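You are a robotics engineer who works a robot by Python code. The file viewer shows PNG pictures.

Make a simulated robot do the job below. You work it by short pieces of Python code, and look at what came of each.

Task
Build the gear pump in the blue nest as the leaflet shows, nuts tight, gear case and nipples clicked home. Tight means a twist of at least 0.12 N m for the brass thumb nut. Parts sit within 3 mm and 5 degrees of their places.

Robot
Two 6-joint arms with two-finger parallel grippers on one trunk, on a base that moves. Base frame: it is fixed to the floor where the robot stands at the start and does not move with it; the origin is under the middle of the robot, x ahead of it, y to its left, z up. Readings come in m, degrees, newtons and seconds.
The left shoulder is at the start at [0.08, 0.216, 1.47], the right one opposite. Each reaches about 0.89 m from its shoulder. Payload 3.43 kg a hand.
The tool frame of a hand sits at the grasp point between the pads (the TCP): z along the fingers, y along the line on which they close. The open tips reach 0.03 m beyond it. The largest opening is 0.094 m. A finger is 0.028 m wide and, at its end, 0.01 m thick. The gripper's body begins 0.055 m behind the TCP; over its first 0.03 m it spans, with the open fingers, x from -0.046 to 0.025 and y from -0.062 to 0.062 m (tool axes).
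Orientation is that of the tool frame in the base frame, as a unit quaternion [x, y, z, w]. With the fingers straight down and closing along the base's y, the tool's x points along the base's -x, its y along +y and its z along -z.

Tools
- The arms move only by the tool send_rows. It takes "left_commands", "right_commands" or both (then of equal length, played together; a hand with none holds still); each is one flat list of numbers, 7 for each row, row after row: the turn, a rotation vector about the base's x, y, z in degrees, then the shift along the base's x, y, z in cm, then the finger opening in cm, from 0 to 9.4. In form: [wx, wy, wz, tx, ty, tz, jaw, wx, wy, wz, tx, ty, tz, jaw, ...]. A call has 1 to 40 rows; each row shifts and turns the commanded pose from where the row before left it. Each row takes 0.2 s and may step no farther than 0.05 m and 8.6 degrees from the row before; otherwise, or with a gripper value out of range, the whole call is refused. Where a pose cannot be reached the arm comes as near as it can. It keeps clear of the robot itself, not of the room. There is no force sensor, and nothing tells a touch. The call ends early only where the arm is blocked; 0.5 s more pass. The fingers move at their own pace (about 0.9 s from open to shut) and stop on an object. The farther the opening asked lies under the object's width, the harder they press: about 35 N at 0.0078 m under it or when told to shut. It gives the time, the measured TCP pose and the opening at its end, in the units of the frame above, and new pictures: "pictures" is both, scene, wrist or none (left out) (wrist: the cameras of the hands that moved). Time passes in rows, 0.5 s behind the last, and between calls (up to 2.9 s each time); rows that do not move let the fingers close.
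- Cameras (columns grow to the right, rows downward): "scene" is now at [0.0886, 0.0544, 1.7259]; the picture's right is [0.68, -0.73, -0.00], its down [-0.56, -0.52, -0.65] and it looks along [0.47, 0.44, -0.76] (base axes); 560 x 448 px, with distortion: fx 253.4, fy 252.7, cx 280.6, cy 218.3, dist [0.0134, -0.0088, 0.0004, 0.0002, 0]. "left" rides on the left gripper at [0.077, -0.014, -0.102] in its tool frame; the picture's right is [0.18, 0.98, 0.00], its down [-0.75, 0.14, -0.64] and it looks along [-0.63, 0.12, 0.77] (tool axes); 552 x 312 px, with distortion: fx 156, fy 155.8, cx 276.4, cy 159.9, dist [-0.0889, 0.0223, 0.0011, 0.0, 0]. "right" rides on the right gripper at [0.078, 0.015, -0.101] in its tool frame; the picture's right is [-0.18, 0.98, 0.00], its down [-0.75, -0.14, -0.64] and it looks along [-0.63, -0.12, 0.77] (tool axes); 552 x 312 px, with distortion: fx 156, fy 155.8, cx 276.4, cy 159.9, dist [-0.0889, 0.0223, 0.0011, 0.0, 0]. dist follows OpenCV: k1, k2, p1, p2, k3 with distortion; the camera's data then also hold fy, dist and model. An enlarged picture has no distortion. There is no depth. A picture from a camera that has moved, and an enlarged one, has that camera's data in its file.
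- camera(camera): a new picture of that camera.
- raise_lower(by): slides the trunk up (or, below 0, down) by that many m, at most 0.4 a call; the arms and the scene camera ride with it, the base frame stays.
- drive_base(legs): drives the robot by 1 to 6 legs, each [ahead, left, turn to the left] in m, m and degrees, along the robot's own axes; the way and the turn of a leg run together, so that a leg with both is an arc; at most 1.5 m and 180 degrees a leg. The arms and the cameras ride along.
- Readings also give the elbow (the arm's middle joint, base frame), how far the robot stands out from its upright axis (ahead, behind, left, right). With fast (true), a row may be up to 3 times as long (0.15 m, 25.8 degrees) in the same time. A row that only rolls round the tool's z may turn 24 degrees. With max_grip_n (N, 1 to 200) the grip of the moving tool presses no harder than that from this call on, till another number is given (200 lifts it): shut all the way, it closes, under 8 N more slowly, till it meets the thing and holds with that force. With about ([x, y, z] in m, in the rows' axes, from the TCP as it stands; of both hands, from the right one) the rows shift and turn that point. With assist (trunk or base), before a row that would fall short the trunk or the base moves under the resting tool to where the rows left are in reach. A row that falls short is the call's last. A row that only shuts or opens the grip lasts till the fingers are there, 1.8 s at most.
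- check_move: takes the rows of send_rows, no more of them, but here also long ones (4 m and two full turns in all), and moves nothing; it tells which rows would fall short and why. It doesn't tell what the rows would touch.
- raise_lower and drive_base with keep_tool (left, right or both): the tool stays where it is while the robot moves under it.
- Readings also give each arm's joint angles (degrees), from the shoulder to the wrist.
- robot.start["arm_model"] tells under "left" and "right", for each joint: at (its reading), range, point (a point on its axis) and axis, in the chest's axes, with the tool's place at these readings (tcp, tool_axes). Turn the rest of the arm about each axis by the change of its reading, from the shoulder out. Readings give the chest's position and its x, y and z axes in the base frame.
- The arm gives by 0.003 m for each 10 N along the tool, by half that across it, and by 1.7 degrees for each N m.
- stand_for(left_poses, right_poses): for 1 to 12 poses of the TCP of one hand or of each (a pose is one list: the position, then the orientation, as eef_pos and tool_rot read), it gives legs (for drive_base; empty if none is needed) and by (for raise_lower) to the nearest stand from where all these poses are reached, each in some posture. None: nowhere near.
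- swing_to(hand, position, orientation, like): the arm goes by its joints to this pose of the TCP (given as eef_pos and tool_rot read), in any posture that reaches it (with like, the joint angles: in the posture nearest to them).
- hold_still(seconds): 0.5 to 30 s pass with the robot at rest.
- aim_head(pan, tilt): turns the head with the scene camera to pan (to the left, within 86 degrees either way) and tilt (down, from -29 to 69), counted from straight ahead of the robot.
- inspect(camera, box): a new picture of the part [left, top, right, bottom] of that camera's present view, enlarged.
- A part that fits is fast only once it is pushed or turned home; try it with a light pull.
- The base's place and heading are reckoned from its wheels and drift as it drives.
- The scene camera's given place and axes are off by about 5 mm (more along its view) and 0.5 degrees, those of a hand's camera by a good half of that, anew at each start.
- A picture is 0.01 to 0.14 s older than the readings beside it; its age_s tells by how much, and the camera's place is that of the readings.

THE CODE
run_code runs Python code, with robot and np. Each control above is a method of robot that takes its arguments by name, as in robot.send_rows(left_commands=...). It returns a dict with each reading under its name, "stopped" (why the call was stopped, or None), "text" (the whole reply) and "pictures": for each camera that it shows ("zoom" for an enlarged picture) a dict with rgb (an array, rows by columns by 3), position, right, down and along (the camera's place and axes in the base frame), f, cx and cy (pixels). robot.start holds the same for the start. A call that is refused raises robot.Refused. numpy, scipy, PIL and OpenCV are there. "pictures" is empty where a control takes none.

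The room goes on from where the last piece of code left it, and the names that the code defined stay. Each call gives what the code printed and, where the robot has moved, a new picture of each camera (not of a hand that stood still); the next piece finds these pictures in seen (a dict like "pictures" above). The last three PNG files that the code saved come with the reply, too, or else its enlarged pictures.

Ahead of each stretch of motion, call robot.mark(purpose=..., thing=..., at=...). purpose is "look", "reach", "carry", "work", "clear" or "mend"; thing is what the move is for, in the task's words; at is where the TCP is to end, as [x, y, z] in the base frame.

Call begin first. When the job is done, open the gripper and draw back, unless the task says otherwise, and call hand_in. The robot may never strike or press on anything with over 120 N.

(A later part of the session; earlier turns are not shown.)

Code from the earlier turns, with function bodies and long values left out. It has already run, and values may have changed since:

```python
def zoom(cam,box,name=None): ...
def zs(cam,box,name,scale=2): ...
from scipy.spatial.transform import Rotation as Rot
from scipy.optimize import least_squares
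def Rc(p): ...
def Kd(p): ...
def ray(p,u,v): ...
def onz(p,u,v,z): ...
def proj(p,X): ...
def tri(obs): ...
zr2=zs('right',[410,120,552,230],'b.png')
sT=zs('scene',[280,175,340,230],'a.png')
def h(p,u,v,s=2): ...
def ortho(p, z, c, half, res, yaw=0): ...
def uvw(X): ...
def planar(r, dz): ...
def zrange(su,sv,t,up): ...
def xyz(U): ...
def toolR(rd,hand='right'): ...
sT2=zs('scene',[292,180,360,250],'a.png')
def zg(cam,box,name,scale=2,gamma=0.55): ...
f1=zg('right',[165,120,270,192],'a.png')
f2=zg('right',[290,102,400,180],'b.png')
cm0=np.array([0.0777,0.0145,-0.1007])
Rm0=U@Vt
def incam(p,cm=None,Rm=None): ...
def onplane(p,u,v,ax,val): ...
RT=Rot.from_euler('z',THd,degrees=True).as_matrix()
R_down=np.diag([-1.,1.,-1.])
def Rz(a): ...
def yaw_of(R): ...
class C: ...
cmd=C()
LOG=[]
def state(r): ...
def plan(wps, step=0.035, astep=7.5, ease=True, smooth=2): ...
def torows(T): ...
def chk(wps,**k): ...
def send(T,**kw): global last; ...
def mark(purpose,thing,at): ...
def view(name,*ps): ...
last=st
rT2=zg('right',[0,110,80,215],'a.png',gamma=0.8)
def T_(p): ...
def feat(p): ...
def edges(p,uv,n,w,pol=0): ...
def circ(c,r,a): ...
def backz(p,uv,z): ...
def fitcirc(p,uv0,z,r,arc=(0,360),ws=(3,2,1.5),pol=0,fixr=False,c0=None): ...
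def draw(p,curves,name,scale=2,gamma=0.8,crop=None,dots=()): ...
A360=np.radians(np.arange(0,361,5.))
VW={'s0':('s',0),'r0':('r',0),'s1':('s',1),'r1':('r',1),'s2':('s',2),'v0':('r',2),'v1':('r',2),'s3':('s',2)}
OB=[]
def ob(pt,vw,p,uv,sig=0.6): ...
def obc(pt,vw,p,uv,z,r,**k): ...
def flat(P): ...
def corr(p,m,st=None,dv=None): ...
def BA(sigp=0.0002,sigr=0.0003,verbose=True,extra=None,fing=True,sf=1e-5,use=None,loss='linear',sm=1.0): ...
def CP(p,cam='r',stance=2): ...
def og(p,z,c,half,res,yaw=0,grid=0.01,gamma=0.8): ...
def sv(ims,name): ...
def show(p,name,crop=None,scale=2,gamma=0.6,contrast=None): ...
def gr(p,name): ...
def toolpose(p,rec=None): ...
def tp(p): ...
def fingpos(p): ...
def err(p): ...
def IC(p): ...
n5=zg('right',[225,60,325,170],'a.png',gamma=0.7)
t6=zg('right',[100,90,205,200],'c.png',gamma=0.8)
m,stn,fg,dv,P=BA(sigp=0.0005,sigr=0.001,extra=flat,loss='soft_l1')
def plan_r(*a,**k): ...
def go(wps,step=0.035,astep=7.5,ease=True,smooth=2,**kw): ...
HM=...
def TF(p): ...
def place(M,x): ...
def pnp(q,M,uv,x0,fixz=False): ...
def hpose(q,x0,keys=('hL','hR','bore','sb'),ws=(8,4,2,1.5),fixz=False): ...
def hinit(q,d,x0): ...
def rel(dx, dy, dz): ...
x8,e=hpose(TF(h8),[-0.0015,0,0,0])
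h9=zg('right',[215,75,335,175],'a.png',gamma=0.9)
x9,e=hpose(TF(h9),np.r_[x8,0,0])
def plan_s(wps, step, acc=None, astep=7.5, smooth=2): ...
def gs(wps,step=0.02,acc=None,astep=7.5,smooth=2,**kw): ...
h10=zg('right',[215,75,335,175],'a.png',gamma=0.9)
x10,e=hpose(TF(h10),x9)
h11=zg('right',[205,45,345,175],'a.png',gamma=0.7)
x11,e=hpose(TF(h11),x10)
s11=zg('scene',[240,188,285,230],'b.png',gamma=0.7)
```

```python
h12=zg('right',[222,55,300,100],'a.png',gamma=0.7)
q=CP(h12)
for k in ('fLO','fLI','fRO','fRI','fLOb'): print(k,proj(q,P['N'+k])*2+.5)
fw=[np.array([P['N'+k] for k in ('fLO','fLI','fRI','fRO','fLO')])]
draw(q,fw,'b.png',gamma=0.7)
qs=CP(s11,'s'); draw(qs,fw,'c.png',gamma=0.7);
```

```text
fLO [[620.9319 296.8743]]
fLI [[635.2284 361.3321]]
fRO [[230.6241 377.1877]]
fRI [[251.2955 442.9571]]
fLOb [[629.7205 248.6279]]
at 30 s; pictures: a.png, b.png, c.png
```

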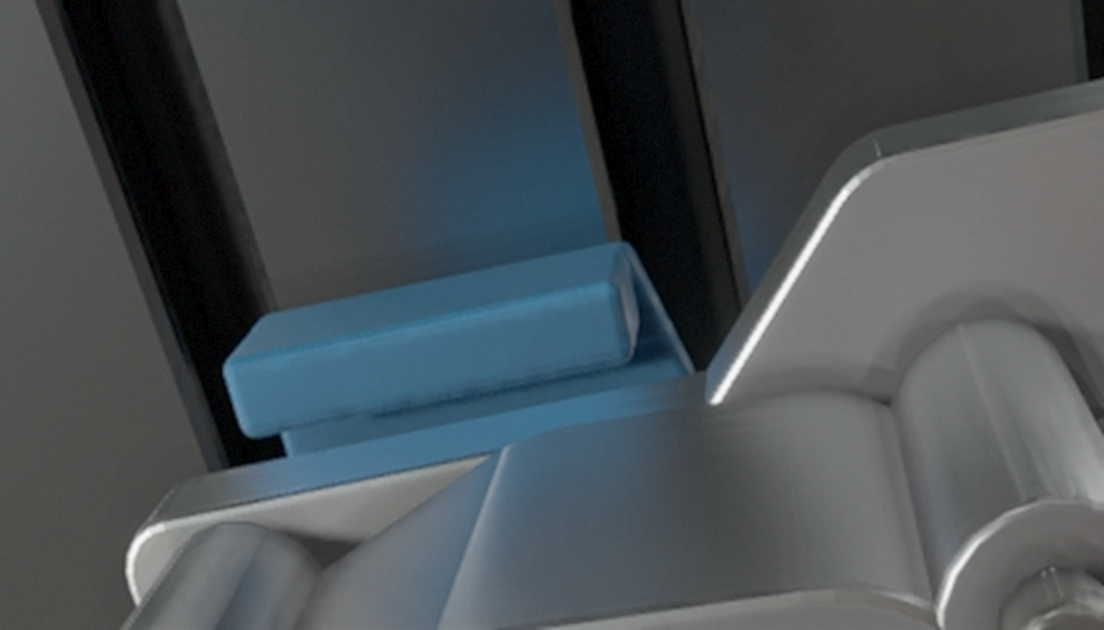

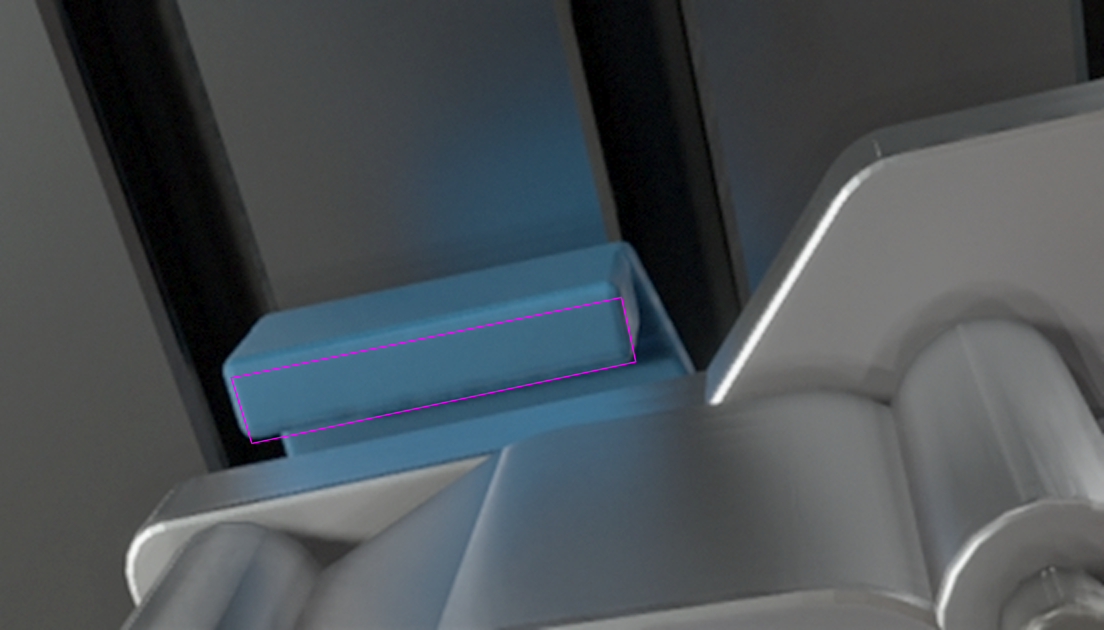

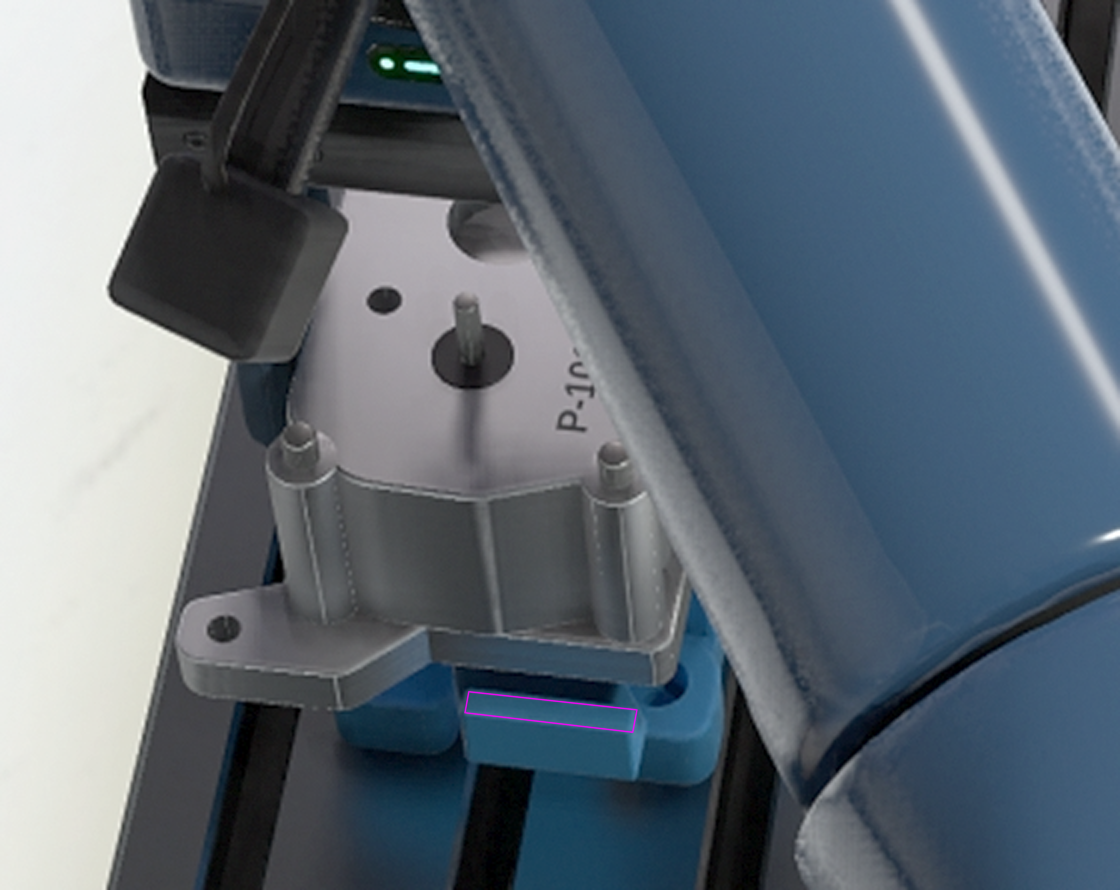

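```python
t=cmd.p+np.array([0.0003,-0.0018,0])
r=gs([(t[0],t[1],1.007,-3.2),(t[0],t[1],0.9893,-3.2)],step=0.005,acc=0.5,smooth=0)
h13=zg('right',[205,45,345,175],'a.png',gamma=0.7); print(tp(h13))
x13,e=hpose(TF(h13),x11); print(x13,e)
s13=zg('scene',[240,188,285,230],'b.png',gamma=0.7)
```

```text
t=31.4 tcp [0.8491 0.3733 0.9914] yaw -3.50 tilt(-0.28,-0.64) w=0.0663 J=[4.2, 31.0, 0.0, 69.3, -0.4, -100.7, 34.1] chest z 1.4700 | cmd [0.8467 0.3704 0.9893] yaw -3.20
tool(cam) [0.8477 0.3724 0.9905] yaw -3.47 tilt (-0.32,-0.65)
[-0.0003 -0.0004  0.0004 -0.0489  0.8659 -0.427 ] 0.018301974382097796
at 31 s; pictures: scene, right, a.png, b.png
```

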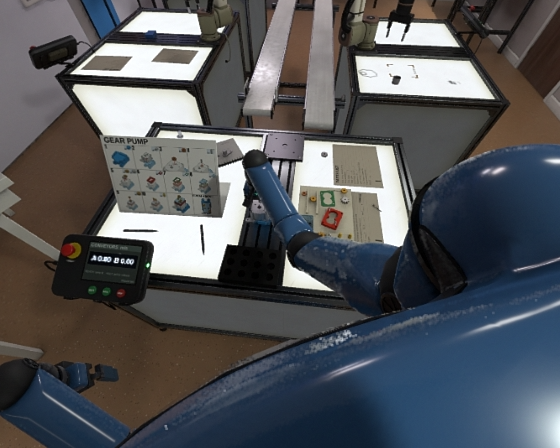

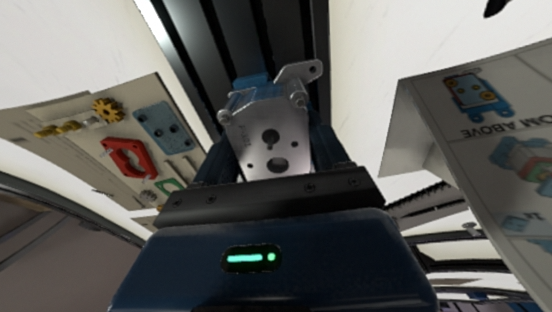

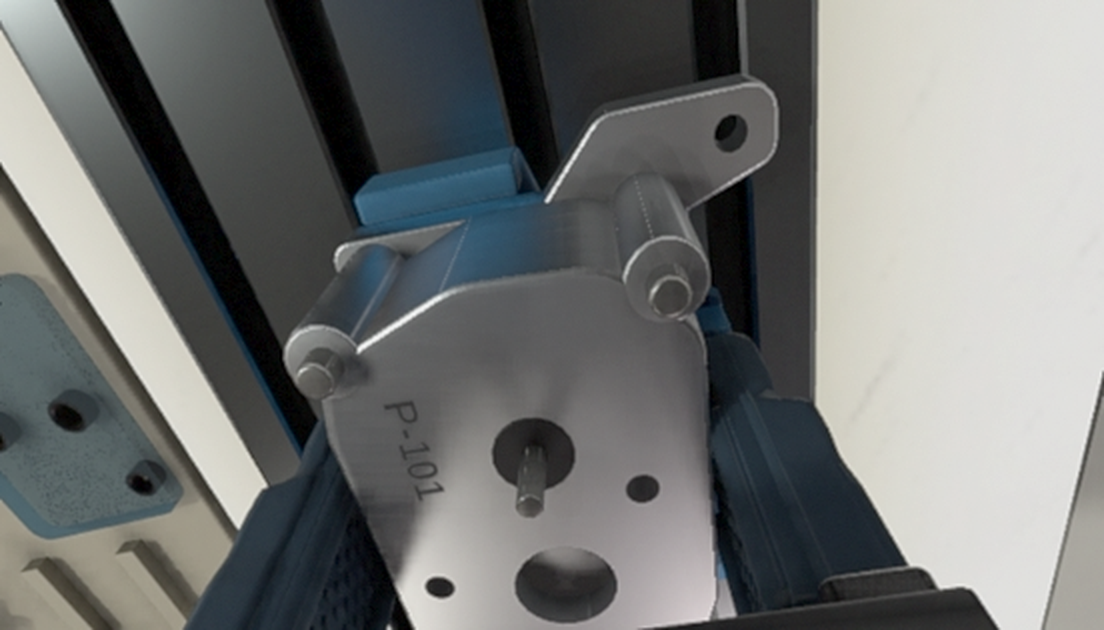

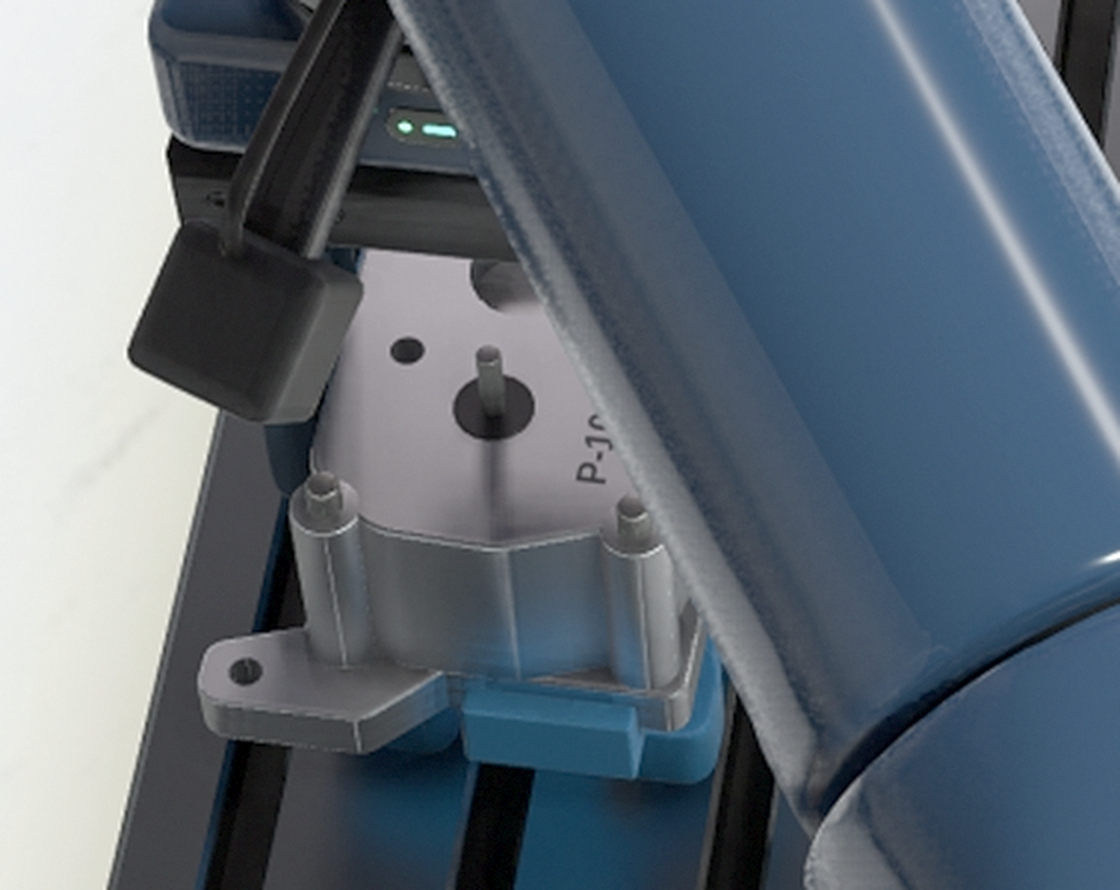

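```python
qh,qs=CP(h13),CP(s13,'s')
for k,a,b in [('lug',(731,133),(245,671)),('hL',(642,488),(407,350)),('sb',(534,454),(494,407)),('st',(528,503),(488,355)),('pNL',(670,296),(323,485)),('pNR',(316,379),(633,507)),('fLO',(514,168),(465,714)),('fRO',(355,199),(634,731)),('fLOb',(515,146),(468,763))]:
    X,e=tri([h(qh,*a),h(qs,*b)]); print(k,X,np.round(e,4), HM.get(k,P.get('N'+k)))
# with known model in the scene picture alone
d=dict(lug=(245,671),hL=(407,350),sb=(494,407),st=(488,355),pNL=(323,485),pNR=(633,507))
print(pnp(qs,np.array([HM[k] for k in d]),np.array([h(qs,*v)[1:] for v in d.values()]),[0.845,0.372,0.989,-3],fixz=True))
print(hpose(qh,[0.8465,0.372,0.9909,-3.5,0,0]))
h14=zg('right',[222,55,330,125],'a.png',gamma=0.6)
s14=zg('scene',[246,208,274,230],'b.png',gamma=0.6)
```

```text
lug [0.8026 0.417  0.9543] [0.0002 0.0002] [-0.0457  0.0422 -0.0401]
hL [0.8431 0.3912 0.9946] [0.0006 0.0006] [-0.0025  0.019  -0.    ]
sb [0.8333 0.3751 0.9931] [0.0006 0.0006] [-0.0125  0.0019  0.0002]
st [0.833  0.3749 1.0076] [0.0008 0.0008] [-0.0125  0.002   0.0148]
pNL [0.8096 0.4    1.001 ] [0.0001 0.0001] [-0.0368  0.0262  0.0063]
pNR [0.811  0.3486 0.9976] [0.0006 0.0006] [-0.0338 -0.0262  0.0061]
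fLO [0.7997 0.379  0.9495] [0.0002 0.0002] [0.7987 0.3784 0.9515]
fRO [0.7974 0.3493 0.9509] [0.0004 0.0004] [0.797  0.349  0.9515]
fLOb [0.7982 0.379  0.9365] [0.0001 0.0001] [0.7982 0.3785 0.9365]
(array([ 0.8491,  0.3729,  0.989 , -3.663 ]), np.float64(1.1966765274948443))
(array([ 0.8464,  0.3721,  0.9909, -3.5027,  0.2182, -0.1447]), np.float64(0.011244246142439351))
at 31 s; pictures: a.png, b.png
```

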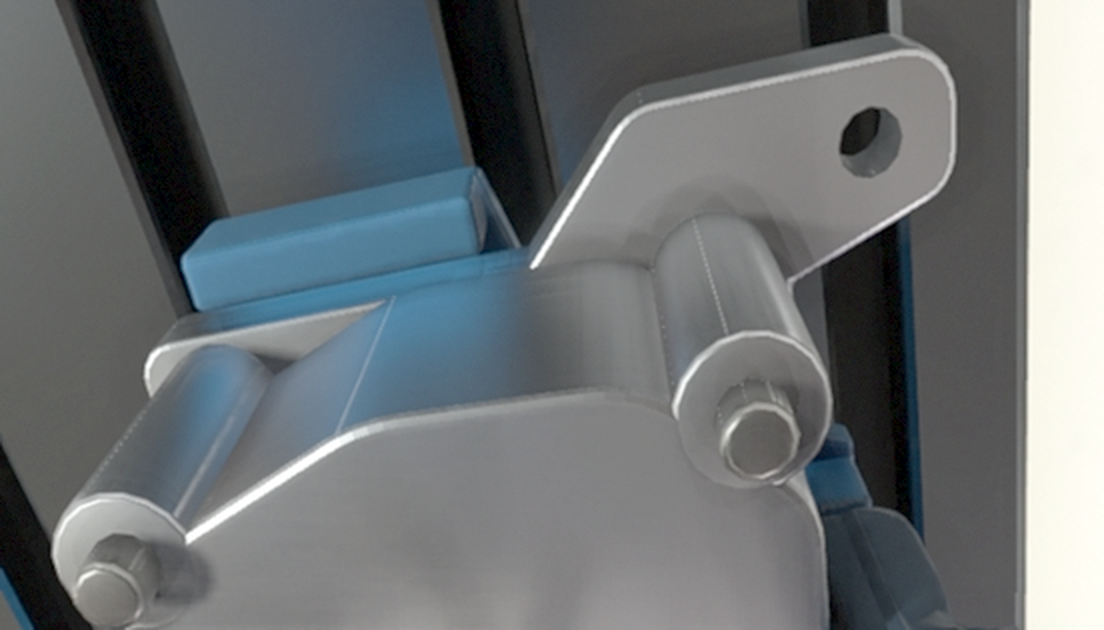

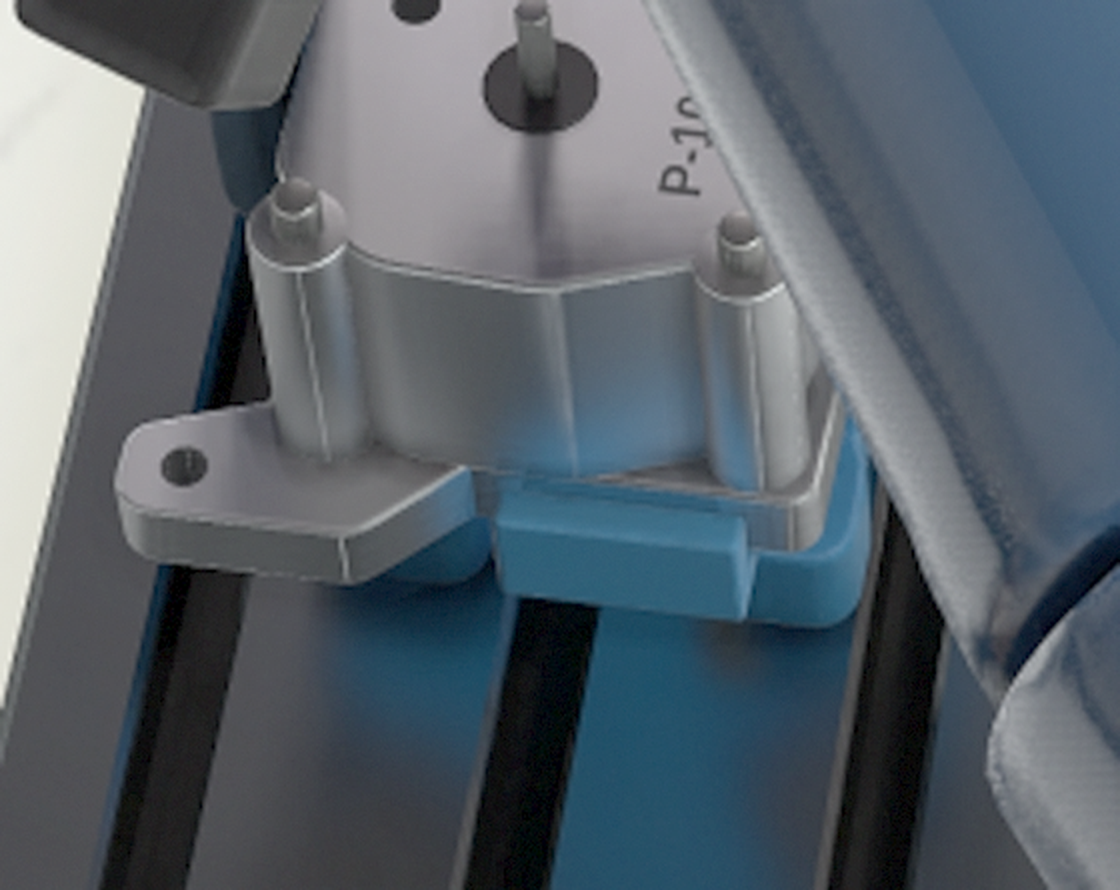

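```python
AM=robot.start['arm_model']['right']
def fk(J,rd):
    R=np.eye(3); t=np.zeros(3)
    for i in range(7):
        ax=np.array(AM['axis'][i],float)
        if np.linalg.norm(ax)<.5: continue
        Q=Rot.from_rotvec(ax/np.linalg.norm(ax)*np.radians(J[i]-AM['at'][i])).as_matrix(); pt=np.array(AM['point'][i])
        t=t+R@(pt-Q@pt); R=R@Q
    pos=R@np.array(AM['tcp'])+t; Rt=R@np.array(AM['tool_axes']).T
    Cx=Rz(59.655); c=np.array([0.0823,0.291,rd['chest position'][2]])
    return RT.T@(Cx@pos+c),RT.T@Cx@Rt
def ik(p,yaw,J0,rd):
    Rd=Rz(yaw)@R_down
    def f(x):
        J=np.insert(x,2,0); pp,R=fk(J,rd); return np.r_[(pp-p)*1000,Rot.from_matrix(R@Rd.T).as_rotvec()*300]
    return np.insert(least_squares(f,np.delete(np.array(J0,float),2)).x,2,0)
for r_,t_ in LOG:
    J=np.array(r_['right_joint angles']); pp,R=fk(J,r_)
    print('%.1f'%r_['time_s'],'fk-cmd',np.round((pp-t_[:3])*1000,1),'read-cmd',np.round((uvw(r_['right_eef_pos'])-t_[:3])*1000,1),'dJ',np.round(J-ik(t_[:3],t_[3],J,r_),2))
```

```text
10.1 fk-cmd [-0.6 -0.4 -1.6] read-cmd [-0.8  0.6 -2.3] dJ [ 0.01 -0.36  0.    0.07  0.    0.6   0.14]
11.9 fk-cmd [-0.5 -1.9 -0.7] read-cmd [-0.1 -1.7  0.2] dJ [ 0.46 -0.15  0.   -0.    0.11  0.25 -0.46]
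13.0 fk-cmd [ 0.6  0.4 -0.2] read-cmd [ 0.9 -0.6 -0.7] dJ [-0.07  0.15  0.   -0.17  0.01 -0.08  0.18]
13.7 fk-cmd [ 1.   0.4 -0.2] read-cmd [ 0.9 -0.6 -1.1] dJ [-0.07  0.15  0.   -0.17  0.01  0.02  0.18]
17.2 fk-cmd [ 1.3  1.5 -1.5] read-cmd [ 0.9  2.  -0.8] dJ [-0.1   0.51  0.   -1.15 -0.1   0.34 -0.05]
19.8 fk-cmd [ 0.2 -0.3 -0.4] read-cmd [ 0.5 -1.4 -0.9] dJ [ 0.18  0.12  0.   -0.19  0.21 -0.13 -0.03]
20.9 fk-cmd [-1.4  0.2 -1. ] read-cmd [-1.4  1.5 -1.2] dJ [ 0.04 -0.13  0.   -0.06  0.11 -0.01  0.11]
21.9 fk-cmd [-1.8  0.1 -0.5] read-cmd [-0.9 -0.2 -0.6] dJ [ 0.04 -0.13  0.    0.04  0.11 -0.21  0.11]
23.0 fk-cmd [-0.4  0.2 -3.6] read-cmd [ 1.2  0.8 -1.5] dJ [ 0.04  0.04  0.   -0.7   0.11  0.36  0.11]
25.3 fk-cmd [-0.  -0.6 -0.3] read-cmd [ 0.3 -0.2 -0.7] dJ [ 0.05 -0.03  0.   -0.04 -0.09  0.06  0.2 ]
29.7 fk-cmd [-1.7  1.6  0.3] read-cmd [ 0.1  1.5 -0.2] dJ [-0.2   0.01  0.    0.04  0.1  -0.25  0.05]
31.4 fk-cmd [-0.   1.5  4.7] read-cmd [2.4 2.9 2.1] dJ [-0.28  0.45  0.    0.09 -0.4  -0.93  0.43]
at 31 s; pictures: none, as the robot has not moved
```

```python
qT2=CP(sT2,'s'); qT0=CP(sT,'s',0); qr0=CP(zr2,'r',0); qv0=CP(rT2); qv4=CP(t6)
def t3(*obs):
    X,e=tri([h(q,*uv) for q,uv in obs]); return X,np.round(np.array(e)*1000,1)
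print('railL near-left top',*t3((qT2,(304,415)),(qT0,(258,376)),(qv4,(775,349)),(qv0,(470,362))))
print('railL near-right top',*t3((qT2,(327,416)),(qT0,(281,379)),(qv4,(750,353)),(qv0,(441,362))))
print('railR near-left top',*t3((qT2,(430,425)),(qT0,(393,407)),(qv4,(667,369)),(qv0,(298,324))))
print('railR near-right top',*t3((qT2,(453,427)),(qT0,(417,410)),(qv4,(644,374)),(qv0,(266,321))))
print('railL near-left bottom',*t3((qT2,(304,426)),(qT0,(260,391)),(qv4,(785,339)),(qv0,(495,349))))
sv([og(q,0.8939,P['bush'][:2],[0.04,0.04],0.00015,-1.3,grid=0.005) for q in (qT2,qv0)],'a.png')
sv([og(q,0.8855,[0.97,0.13],[0.09,0.12],0.00025,-1.3,grid=0.01) for q in (qT2,)],'b.png')
```

```text
railL near-left top [0.8969 0.2012 0.8917] [0.5 0.1 1.2 1.2]
railL near-right top [0.8963 0.1944 0.8934] [0.5 0.3 0.3 0.6]
railR near-left top [0.8955 0.1612 0.8924] [0.5 0.2 1.  1.1]
railR near-right top [0.895  0.1542 0.8936] [0.6 0.2 0.9 0.2]
railL near-left bottom [0.8978 0.2007 0.8847] [0.5 0.1 1.3 1.4]
at 31 s; pictures: a.png, b.png
```

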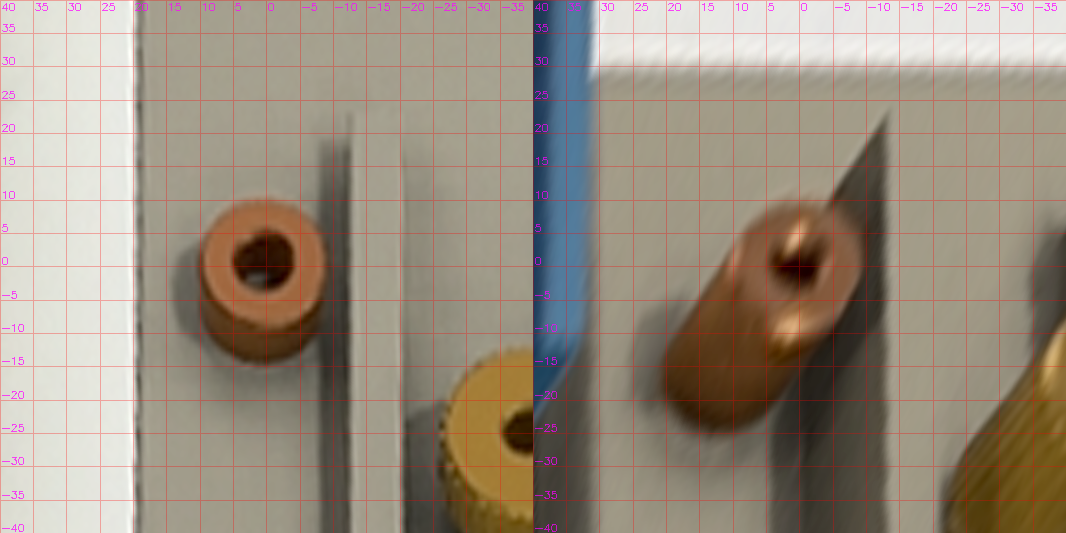

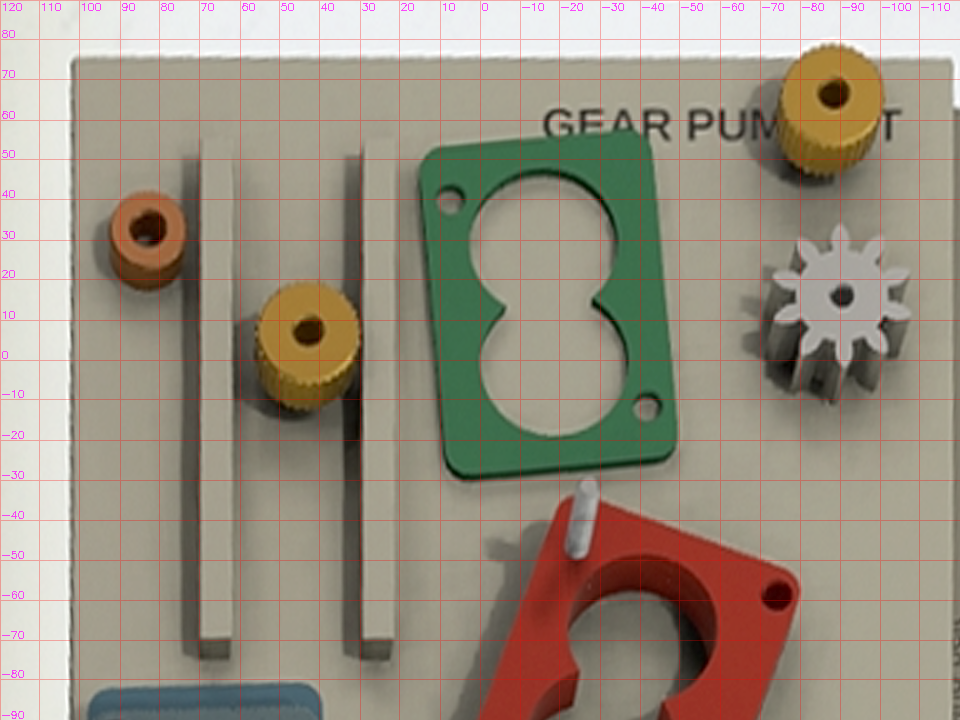

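```python
def jaw(w,n=1,**kw):
    T=np.array([np.r_[cmd.p,cmd.yaw,cmd.jaw]]*(n+1)); T[1:,4]=w; return send(T,**kw)
mark('clear','pump housing',(cmd.p[0],cmd.p[1],1.05))
jaw(8.2)
Bp=P['bush'][:2]+Rz(88.7)[:2,:2]@[0.0035+0.001,0]
print(Bp)
mark('reach','bronze bush',(Bp[0],Bp[1],0.919))
wps=[(None,None,1.052,None,8.2),(Bp[0],Bp[1],1.035,88.7,3.6)]
c=chk(wps+[(None,None,0.919)])
r=gs([(None,None,1.048,None,8.2)],step=0.025,acc=0.5)
h15=zg('right',[225,50,330,150],'a.png',gamma=0.7); print(tp(h15))
print(hpose(CP(h15),[0.8464,0.3721,0.9909,-3.5,0,0]))
```

```text
t=32.0 tcp [0.8464 0.3724 0.989 ] yaw -3.38 tilt(0.19,-0.17) w=0.0823 J=[4.3, 30.6, 0.0, 69.5, -0.2, -99.9, 34.1] chest z 1.4703 | cmd [0.8467 0.3704 0.9893] yaw -3.20
[0.9968 0.2166]
right hand would fall short: row 16, 17, 18 (row 16: the arm is stretched; short by 0.015 m and 0.0 degrees; the last pose is in reach with the trunk moved by -0.1 m; with assist the robot looks for a place from which the rows are in reach)
t=33.9 tcp [0.8453 0.3708 1.0495] yaw -3.38 tilt(0.22,-0.06) w=0.0823 J=[4.4, 31.8, 0.0, 78.0, -0.1, -109.7, 34.0] chest z 1.4703 | cmd [0.8467 0.3704 1.048 ] yaw -3.20
tool(cam) [0.8443 0.3701 1.0492] yaw -3.40 tilt (0.21,-0.04)
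(array([ 0.8452,  0.3714,  0.9915, -3.3141, -0.2935, -0.0706]), np.float64(0.018790098575294678))
at 34 s; pictures: scene, right, a.png
```

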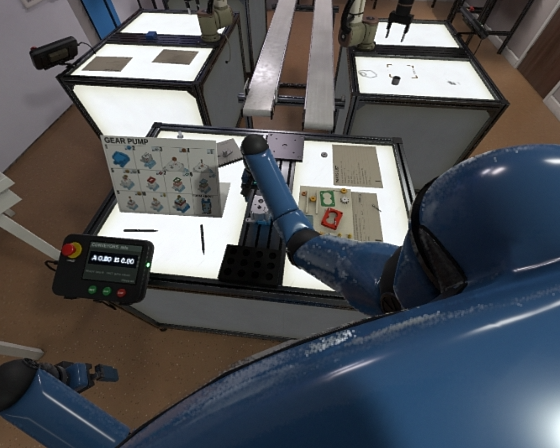

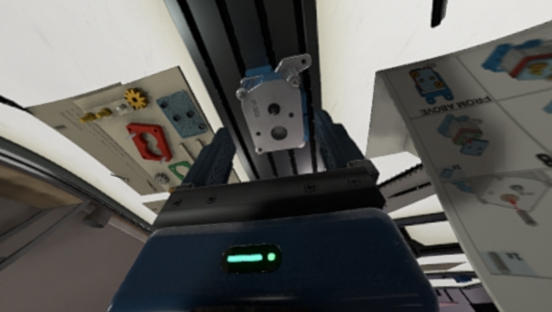

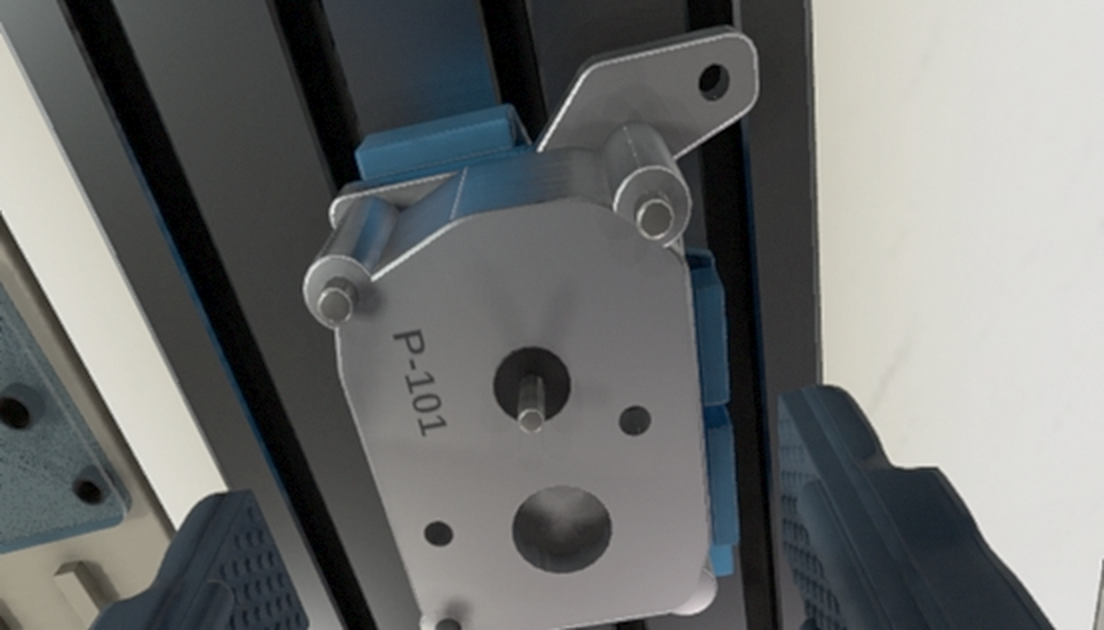

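```python
HP=np.array([0.8455,0.3716,0.9912,-3.35])
def trunk(by,keep=None):
    global last
    z0=last['chest position'][2]
    r=robot.raise_lower(by=by) if keep is None else robot.raise_lower(by=by,keep_tool=keep)
    if keep is None: cmd.p[2]+=r['chest position'][2]-z0
    last=r; print(state(r)); return r
r=gs([(Bp[0],Bp[1],1.045,88.7,3.6)],step=0.035,acc=0.5,astep=8.4)
r=trunk(-0.095)
b10=zg('right',[235,95,325,165],'a.png',gamma=0.8); print(tp(b10))
```

```text
t=37.2 tcp [0.9983 0.2169 1.0453] yaw 88.40 tilt(0.19,0.12) w=0.0364 J=[24.0, 50.5, 0.0, 43.0, 0.0, -93.3, -77.4] chest z 1.4699 | cmd [0.9968 0.2166 1.045 ] yaw 88.70
t=38.9 tcp [0.9966 0.2176 0.9509] yaw 88.40 tilt(0.19,0.12) w=0.0364 J=[24.0, 50.7, 0.0, 42.6, 0.0, -93.1, -77.4] chest z 1.3751 | cmd [0.9968 0.2166 0.9502] yaw 88.70
tool(cam) [0.9962 0.2173 0.9507] yaw 88.52 tilt (0.22,0.14)
at 39 s; pictures: scene, right, left, a.png
```

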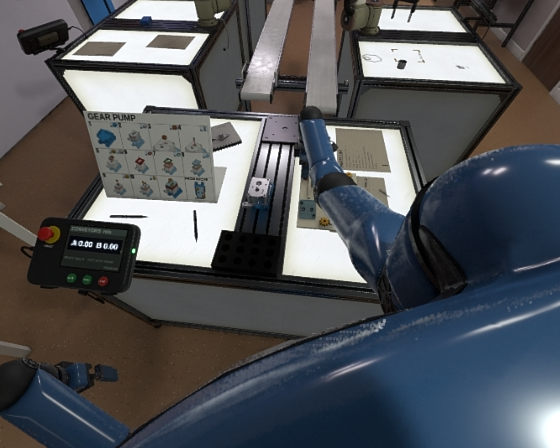

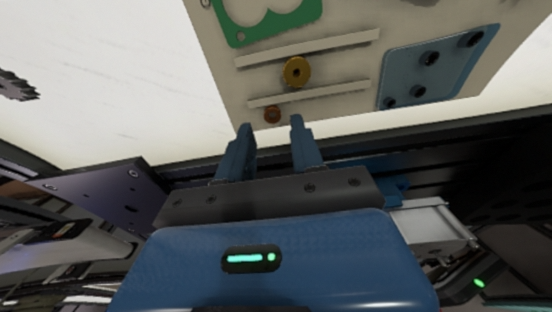

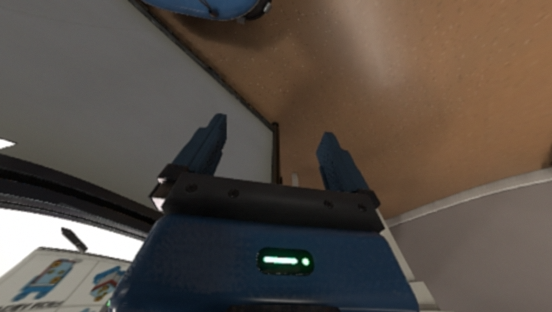

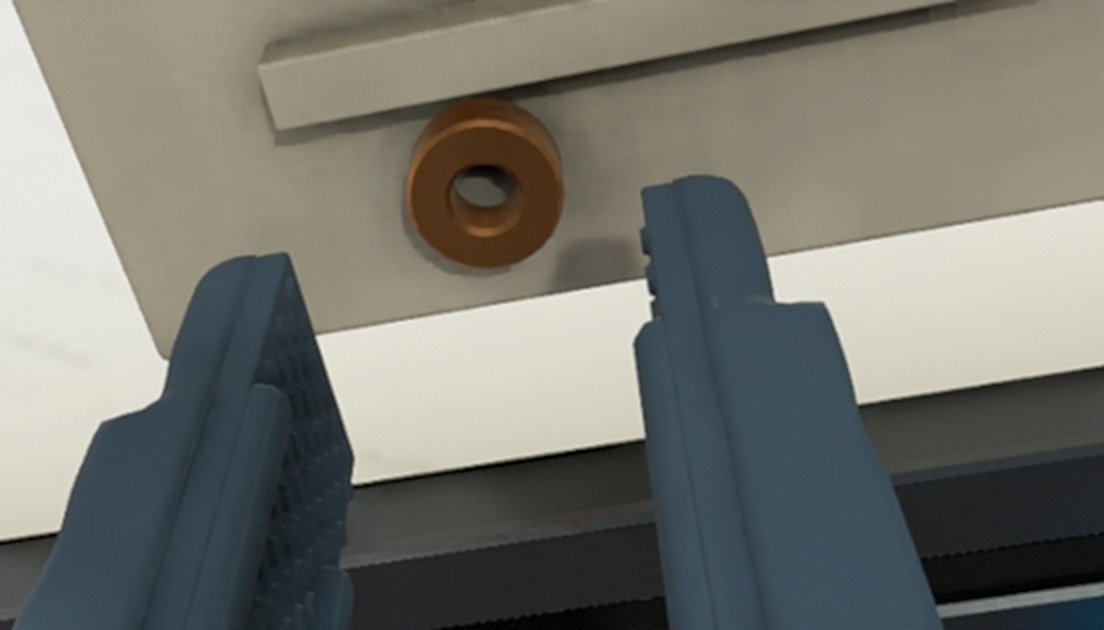

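```python
b11=zg('right',[200,0,335,100],'a.png',gamma=0.8)
b12=zg('right',[370,15,505,115],'b.png',gamma=0.8)
```

```text
at 39 s; pictures: a.png, b.png
```

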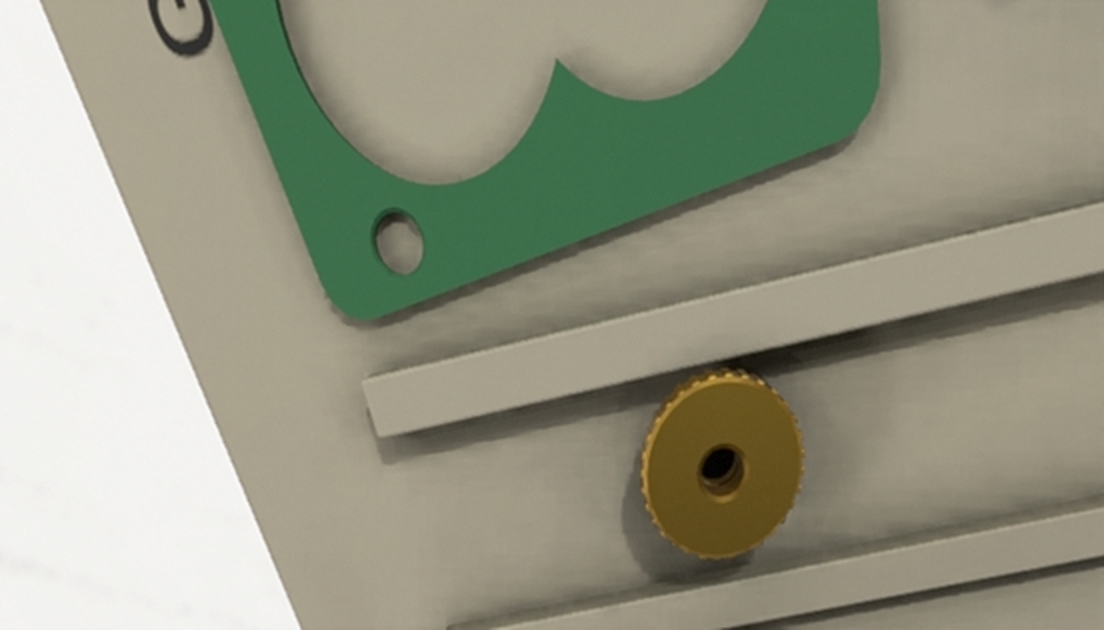

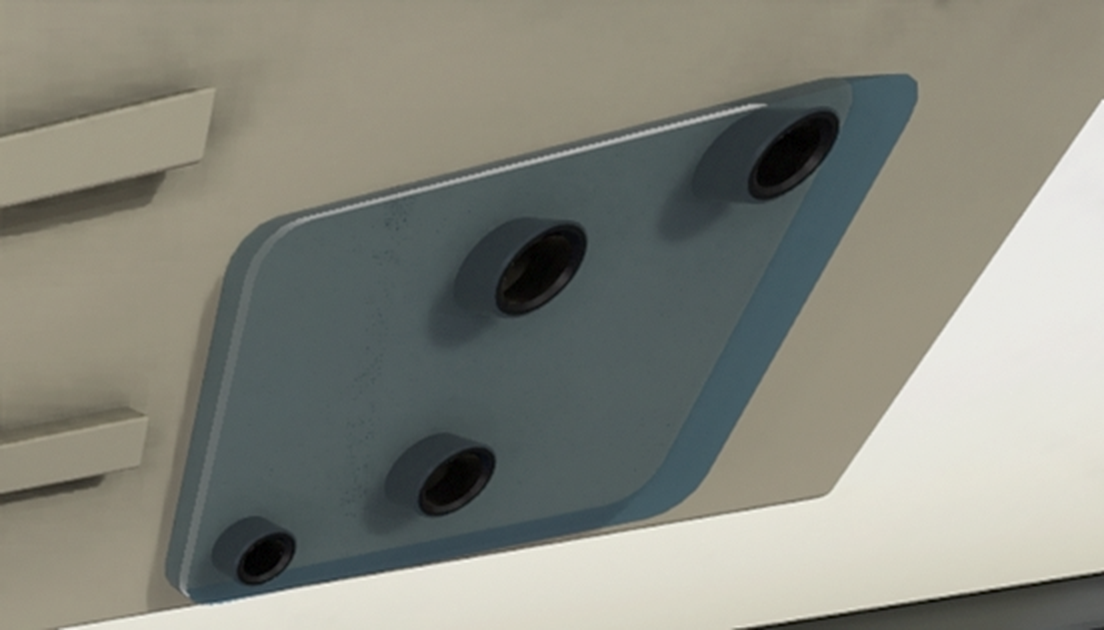

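```python
VW['v5']=('r',2); view('v5',b10,b11,b12)
q=CP(b10)
fb=fitcirc(q,(486,199),0.8939,0.0086,arc=(20,160)); print('bush outer far arc',fb['c'],fb['r'])
fb=fitcirc(q,(486,200),0.8939,0.0047); print('bush hole',fb['c'],fb['r'],fb['res'])
OB.append(('bush','v5',T_(b10),*fb['uv'],0.4))
q=CP(b11)
for k,uv,z,r0 in [('n1',(723,472),0.900,0.004),('gFL',(398,241),0.8884,0.0037)]:
    f=fitcirc(q,uv,z,r0); print(k,f['c'],f['r'],f['res'],P[k]); OB.append((k,'v5',T_(b11),*f['uv'],0.4))
q=CP(b12)
for k,uv,z,r0 in [('cNR',(793,155),0.894,0.005),('cR',(541,267),0.894,0.006),('cL',(456,481),0.894,0.006),('cFLh',(267,557),0.894,0.005)]:
    f=fitcirc(q,uv,z,r0,pol=1); print(k,f['c'],f['r'],f['res'],P[k]); OB.append((k,'v5',T_(b12),*f['uv'],0.4))
ob('trNL','v5',b12,(830,493),1.0)
for nm,p,uvs,w in [('94.2',f2,[(351,84),(352,295)],1),('94.2',f1,[(603,80),(689,265)],-1),('49.8',n5,[(677,319),(378,375),(421,505)],1),('36.4',b10,[(642,188),(288,254),(353,461)],1)]:
    for uv in uvs: print(nm,uv,onplane(*h(IC(p),*uv),2,0.03))
m,stn,fg,dv,P=BA(sigp=0.0005,sigr=0.001,extra=flat,loss='soft_l1')
for k,v in P.items():
    if k[0]!='N' and k not in HM: print(k,v)
```

```text
bush outer far arc [0.996  0.2123 0.8939] 0.009541283266179302
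bush hole [0.996  0.2129 0.8939] 0.004643309604466224 0.20361529776486
n1 [0.9648 0.174  0.9   ] 0.003295043466886213 0.08160879763772624 [0.966  0.1737 0.9   ]
gFL [1.0068 0.1365 0.8884] 0.003731538726250418 0.20238023299725488 [1.007  0.1362 0.8884]
cNR [0.8126 0.1784 0.894 ] 0.004721466150299716 0.09767888997370239 [0.8147 0.1784 0.894 ]
cR [0.8408 0.1857 0.894 ] 0.005539503343817478 0.12878434179393344 [0.8427 0.1854 0.8939]
cL [0.8406 0.2159 0.894 ] 0.00551630908632444 0.10222821901261664 [0.8426 0.2156 0.894 ]
cFLh [0.8687 0.2232 0.894 ] 0.004705793899805585 0.1005199069913914 [0.8705 0.2231 0.8938]
94.2 (351, 84) [0.0147 0.0471 0.03  ]
94.2 (352, 295) [-0.014   0.0473  0.03  ]
94.2 (603, 80) [ 0.0145 -0.047   0.03  ]
94.2 (689, 265) [-0.0118 -0.047   0.03  ]
49.8 (677, 319) [0.0148 0.0255 0.03  ]
49.8 (378, 375) [ 0.0143 -0.0252  0.03  ]
49.8 (421, 505) [-0.013  -0.0258  0.03  ]
36.4 (642, 188) [0.0148 0.0189 0.03  ]
36.4 (288, 254) [ 0.0145 -0.0185  0.03  ]
36.4 (353, 461) [-0.0123 -0.0187  0.03  ]
cost 136.87031145549867 355 2
scene [ 0.0039  0.0049 -0.0057 -0.0035 -0.001   0.0068 -0.    ] [0.0013 0.0016 0.0012 0.0017 0.0015 0.0013 0.    ]
right [ 0.0031  0.0022  0.0002 -0.0053  0.0023  0.0028  0.    ] [0.0002 0.0006 0.0006 0.0015 0.001  0.001  0.    ]
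cam in tool [ 0.0754  0.0172 -0.102 ]
{0: array([ 0.0017, -0.0017, -0.0224]), 1: array([ 0., -0.,  0.]), 2: None} [0.0013 0.0137 0.03  ] [0.0006 0.0003 0.0004]
r0 [ 0.0003  0.      0.0001  0.0008 -0.0001 -0.0002]
s0 [-0.0003 -0.      0.0002  0.0004  0.0001  0.    ]
s2 [ 0.0002 -0.0001 -0.0003 -0.0003  0.0002  0.0001]
s3 [ 0.     -0.      0.     -0.     -0.0002 -0.0001]
v0 [-0.0001 -0.0002  0.0001 -0.0009  0.0005  0.0007]
v1 [-0.0001  0.0005  0.0009  0.0004 -0.0008  0.0005]
v2 [-0.0001 -0.0001  0.0001  0.0004 -0.0007  0.0007]
v4 [-0.0001 -0.0003 -0.0004 -0.      0.     -0.0009]
v5 [ 0.0002  0.0001 -0.0005 -0.0002 -0.0003 -0.0014]
  big pNR s0 [0.6535 1.8844]
  big pNL r0 [-0.2712  1.8971]
  big nip1 r0 [-0.5113  1.7846]
  big trNL v1 [-0.4309  2.6687]
  big Nl2NI v0 [-0.0785  2.3101]
  big trNL v4 [-5.5863 -1.5065]
  big NfLI v4 [-0.5183 -2.8184]
bg [0.7904 0.1415 0.8988]
bush [0.9962 0.212  0.8948]
cFLh [0.8699 0.2228 0.8944]
cL [0.8421 0.2154 0.8946]
cNR [0.8143 0.1783 0.8945]
cR [0.8422 0.1854 0.8945]
gFL [1.0067 0.1363 0.8892]
gNR [0.9543 0.0885 0.8891]
n1 [0.9652 0.1735 0.9009]
n2 [1.0204 0.0434 0.9012]
nip1 [0.7935 0.0735 0.916 ]
nip2 [0.7927 0.0363 0.9161]
rFR [0.899  0.06   0.8992]
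rNL [0.8499 0.1355 0.8993]
rNR [0.8334 0.0858 0.8994]
sg [0.9727 0.042  0.8988]
shaft [0.7943 0.1102 0.9088]
trFR [1.043  0.0094 0.8848]
trNL [0.7672 0.2363 0.8848]
at 39 s; pictures: none, as the robot has not moved
```

```python
import inspect as _i
FING=[(incam(f1),(603,80),1,-1,.0941),(incam(f1),(689,265),-1,-1,.0941),(incam(f2),(351,84),1,1,.0941),
      (incam(n5),(677,319),1,1,.0499),(incam(n5),(378,375),1,-1,.0499),(incam(b10),(642,188),1,1,.0363),(incam(b10),(288,254),1,-1,.0363),(incam(b10),(353,461),-1,-1,.0363)]
def BA(sigp=0.0005,sigr=0.001,verbose=True,extra=None,sf=1e-5,loss='soft_l1'):
    names=sorted({o[0] for o in OB}); names=[n for n in names if len({o[1] for o in OB if o[0]==n})>1]
    obs=[o for o in OB if o[0] in names]; vws=sorted({o[1] for o in obs})
    X0=np.array([tri([(o[2],o[3],o[4]) for o in obs if o[0]==n])[0] for n in names])
    n0=14+6+4; nv=6*len(vws)
    def unpack(x): return dict(s=x[:7],r=x[7:14]),{0:x[14:17],1:x[17:20],2:None},x[20:24],{v:x[n0+6*i:n0+6*i+6] for i,v in enumerate(vws)},dict(zip(names,x[n0+nv:].reshape(-1,3)))
    groups={}
    for o in obs: groups.setdefault((o[1],o[2]['f'],o[2]['cx'],o[2]['cy']),[]).append(o)
    def f(x):
        m,stn,fg,dv,P=unpack(x); out=[]
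        for key,g in groups.items():
            vw=key[0]; q=corr(g[0][2],m[VW[vw][0]],stn[VW[vw][1]],dv[vw])
            uv=proj(q,np.array([P[o[0]] for o in g])); out.append(((uv-np.array([o[3:5] for o in g]))/np.array([o[5] for o in g])[:,None]).ravel())
        out+= [m['s'][:3]/0.006,m['s'][3:6]/0.009,m['r'][:3]/0.004,m['r'][3:6]/0.005,[m['s'][6]/sf,m['r'][6]/sf],stn[0]/[.02,.02,.03],stn[1]/[.004,.004,.006],(fg-[-0.0007,0.0139,0.03,0.0005])/[0.001,0.0003,0.0001,0.001]]
        for v in vws: out.append(dv[v]/np.array([sigp]*3+[sigr]*3))
        for p,uv,sx,sy,w in FING:
            out.append((proj(corr(p,m['r']),[fg[0]+sx*fg[1],sy*(w/2+fg[3]),fg[2]])[0]-np.array(h(p,*uv)[1:]))/0.7)
        if extra: out.append(extra(P))
        return np.concatenate(out)
    x0=np.r_[np.zeros(20),0,0.0138,0.03,0,np.zeros(nv),X0.ravel()]
    so=least_squares(f,x0,x_scale=1e-3,max_nfev=15)
    so=least_squares(f,so.x,x_scale=1e-3,loss=loss,f_scale=2,max_nfev=20)
    m,stn,fg,dv,P=unpack(so.x); sd=np.sqrt(np.diag(np.linalg.inv(so.jac.T@so.jac)))
    print('cost',so.cost,len(so.fun)-len(x0)); print('scene',m['s'],sd[:7]); print('right',m['r'],sd[7:14]); print('cam in tool',cm0+Rm0@m['r'][:3],'fg',fg,sd[20:24])
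    for v in vws: print(v,dv[v])
    return m,stn,fg,dv,P
OB[:]=[o for o in OB if not(o[0]=='trNL' and o[1] in('v4','v1'))]
m,stn,fg,dv,P=BA(extra=flat)
for k,v in P.items():
    if k[0]!='N' or k in('NfloorR','NfLO'): print(k,v)
```

```text
cost 118.9534834488794 359
scene [ 0.0036  0.0039 -0.0075 -0.0028 -0.0008  0.0074 -0.    ] [0.0013 0.0016 0.0012 0.0017 0.0015 0.0013 0.    ]
right [ 0.0033  0.0039 -0.002  -0.0059  0.0024  0.0035 -0.    ] [0.0002 0.0006 0.0006 0.0015 0.001  0.0009 0.    ]
cam in tool [ 0.0754  0.0174 -0.1047] fg [-0.      0.0136  0.03    0.001 ] [0.0006 0.0001 0.0001 0.0002]
r0 [ 0.0002  0.     -0.0001  0.0009  0.     -0.0002]
s0 [-0.0002 -0.      0.0002  0.0003 -0.0001  0.    ]
s2 [ 0.0001 -0.     -0.0002 -0.0002  0.0002  0.0001]
s3 [-0.     -0.      0.     -0.     -0.0001 -0.0001]
v0 [ 0.     -0.0002  0.0002 -0.0011  0.0002  0.0008]
v1 [-0.0001  0.0005  0.0008  0.0001 -0.0006  0.0008]
v2 [-0.0003  0.     -0.      0.0003 -0.0006  0.0005]
v4 [-0.0002 -0.0004 -0.0004 -0.0002 -0.0001 -0.0011]
v5 [ 0.0004  0.0002 -0.0004 -0.0001 -0.0002 -0.0012]
NfLO [0.7982 0.3783 0.9549]
NfloorR [0.8439 0.3408 0.9437]
bg [0.7903 0.1418 0.9017]
bore [0.6845 0.0936 0.9322]
bush [0.9961 0.2121 0.8978]
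cFL [0.6987 0.1202 0.9323]
cFLh [0.8698 0.2229 0.8974]
cL [0.842  0.2156 0.8976]
cNR [0.8142 0.1785 0.8975]
cR [0.8421 0.1856 0.8975]
gFL [1.0066 0.1365 0.8923]
gNR [0.9541 0.0886 0.8921]
hL [0.6615 0.1065 0.9322]
hR [0.6852 0.0692 0.9322]
lug [0.6148 0.1208 0.892 ]
n1 [0.9651 0.1737 0.9039]
n2 [1.0202 0.0435 0.9042]
nip1 [0.7933 0.0737 0.9188]
nip2 [0.7926 0.0366 0.9189]
pFR [0.7087 0.0697 0.938 ]
pNL [0.6265 0.1069 0.9385]
pNR [0.6396 0.0561 0.9382]
rFR [0.8988 0.0602 0.9022]
rNL [0.8498 0.1357 0.9022]
rNR [0.8333 0.0861 0.9023]
sb [0.655  0.0878 0.9324]
sg [0.9725 0.0422 0.9018]
shaft [0.7943 0.1104 0.9117]
st [0.655  0.0878 0.947 ]
trFR [1.0424 0.0096 0.8882]
trNL [0.7672 0.2364 0.8883]
at 39 s; pictures: none, as the robot has not moved
```

```python
HP[2]+=0.0033
q=TF(b10); zt=0.8978-0.9505
fb=fitcirc(q,(486,199),zt,0.0093,arc=(-70,70)); print(fb['c'],fb['r'],fb['res'])
fh=fitcirc(q,(486,200),zt,0.0047); print(fh['c'],fh['r'],fh['res'])
c=fh['c']
for hh in (0.007,0.008,0.009):
    f=fitcirc(q,None,zt-hh,0.0042,arc=(-60,60),c0=c,fixr=True,ws=(4,2,1.5)); f2_=fitcirc(q,None,zt-hh,0.0094,arc=(150,210),c0=c,fixr=True,ws=(4,2,1.5)); print(hh,f['c'],f2_['c'])
for uv in [(277,129),(700,57),(259,66),(560,7)]: print(onz(*h(q,*uv),zt-0.0005))
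draw(q,[circ(c,0.0094,A360),circ(c-[0,0,0.008],0.0094,A360),circ(c,0.0047,A360),circ(c-[0,0,0.008],0.0042,A360)],'a.png',scale=4,crop=(700,100,1300,620));
```

```text
[-0.0059  0.0007 -0.0527] 0.00941013214765787 0.12812678781967093
[-0.0053  0.0006 -0.0527] 0.004607896247605394 0.26833667006041767
0.007 [-0.0057  0.0005 -0.0597] [-0.006   0.0007 -0.0597]
0.008 [-0.0052  0.0004 -0.0607] [-0.0064 -0.0009 -0.0607]
0.009 [-0.0048  0.0003 -0.0617] [-0.0061 -0.0013 -0.0617]
[-0.0186 -0.0218 -0.0532]
[-0.0176  0.028  -0.0532]
[-0.026  -0.0217 -0.0532]
[-0.026   0.0133 -0.0532]
at 39 s; pictures: a.png
```

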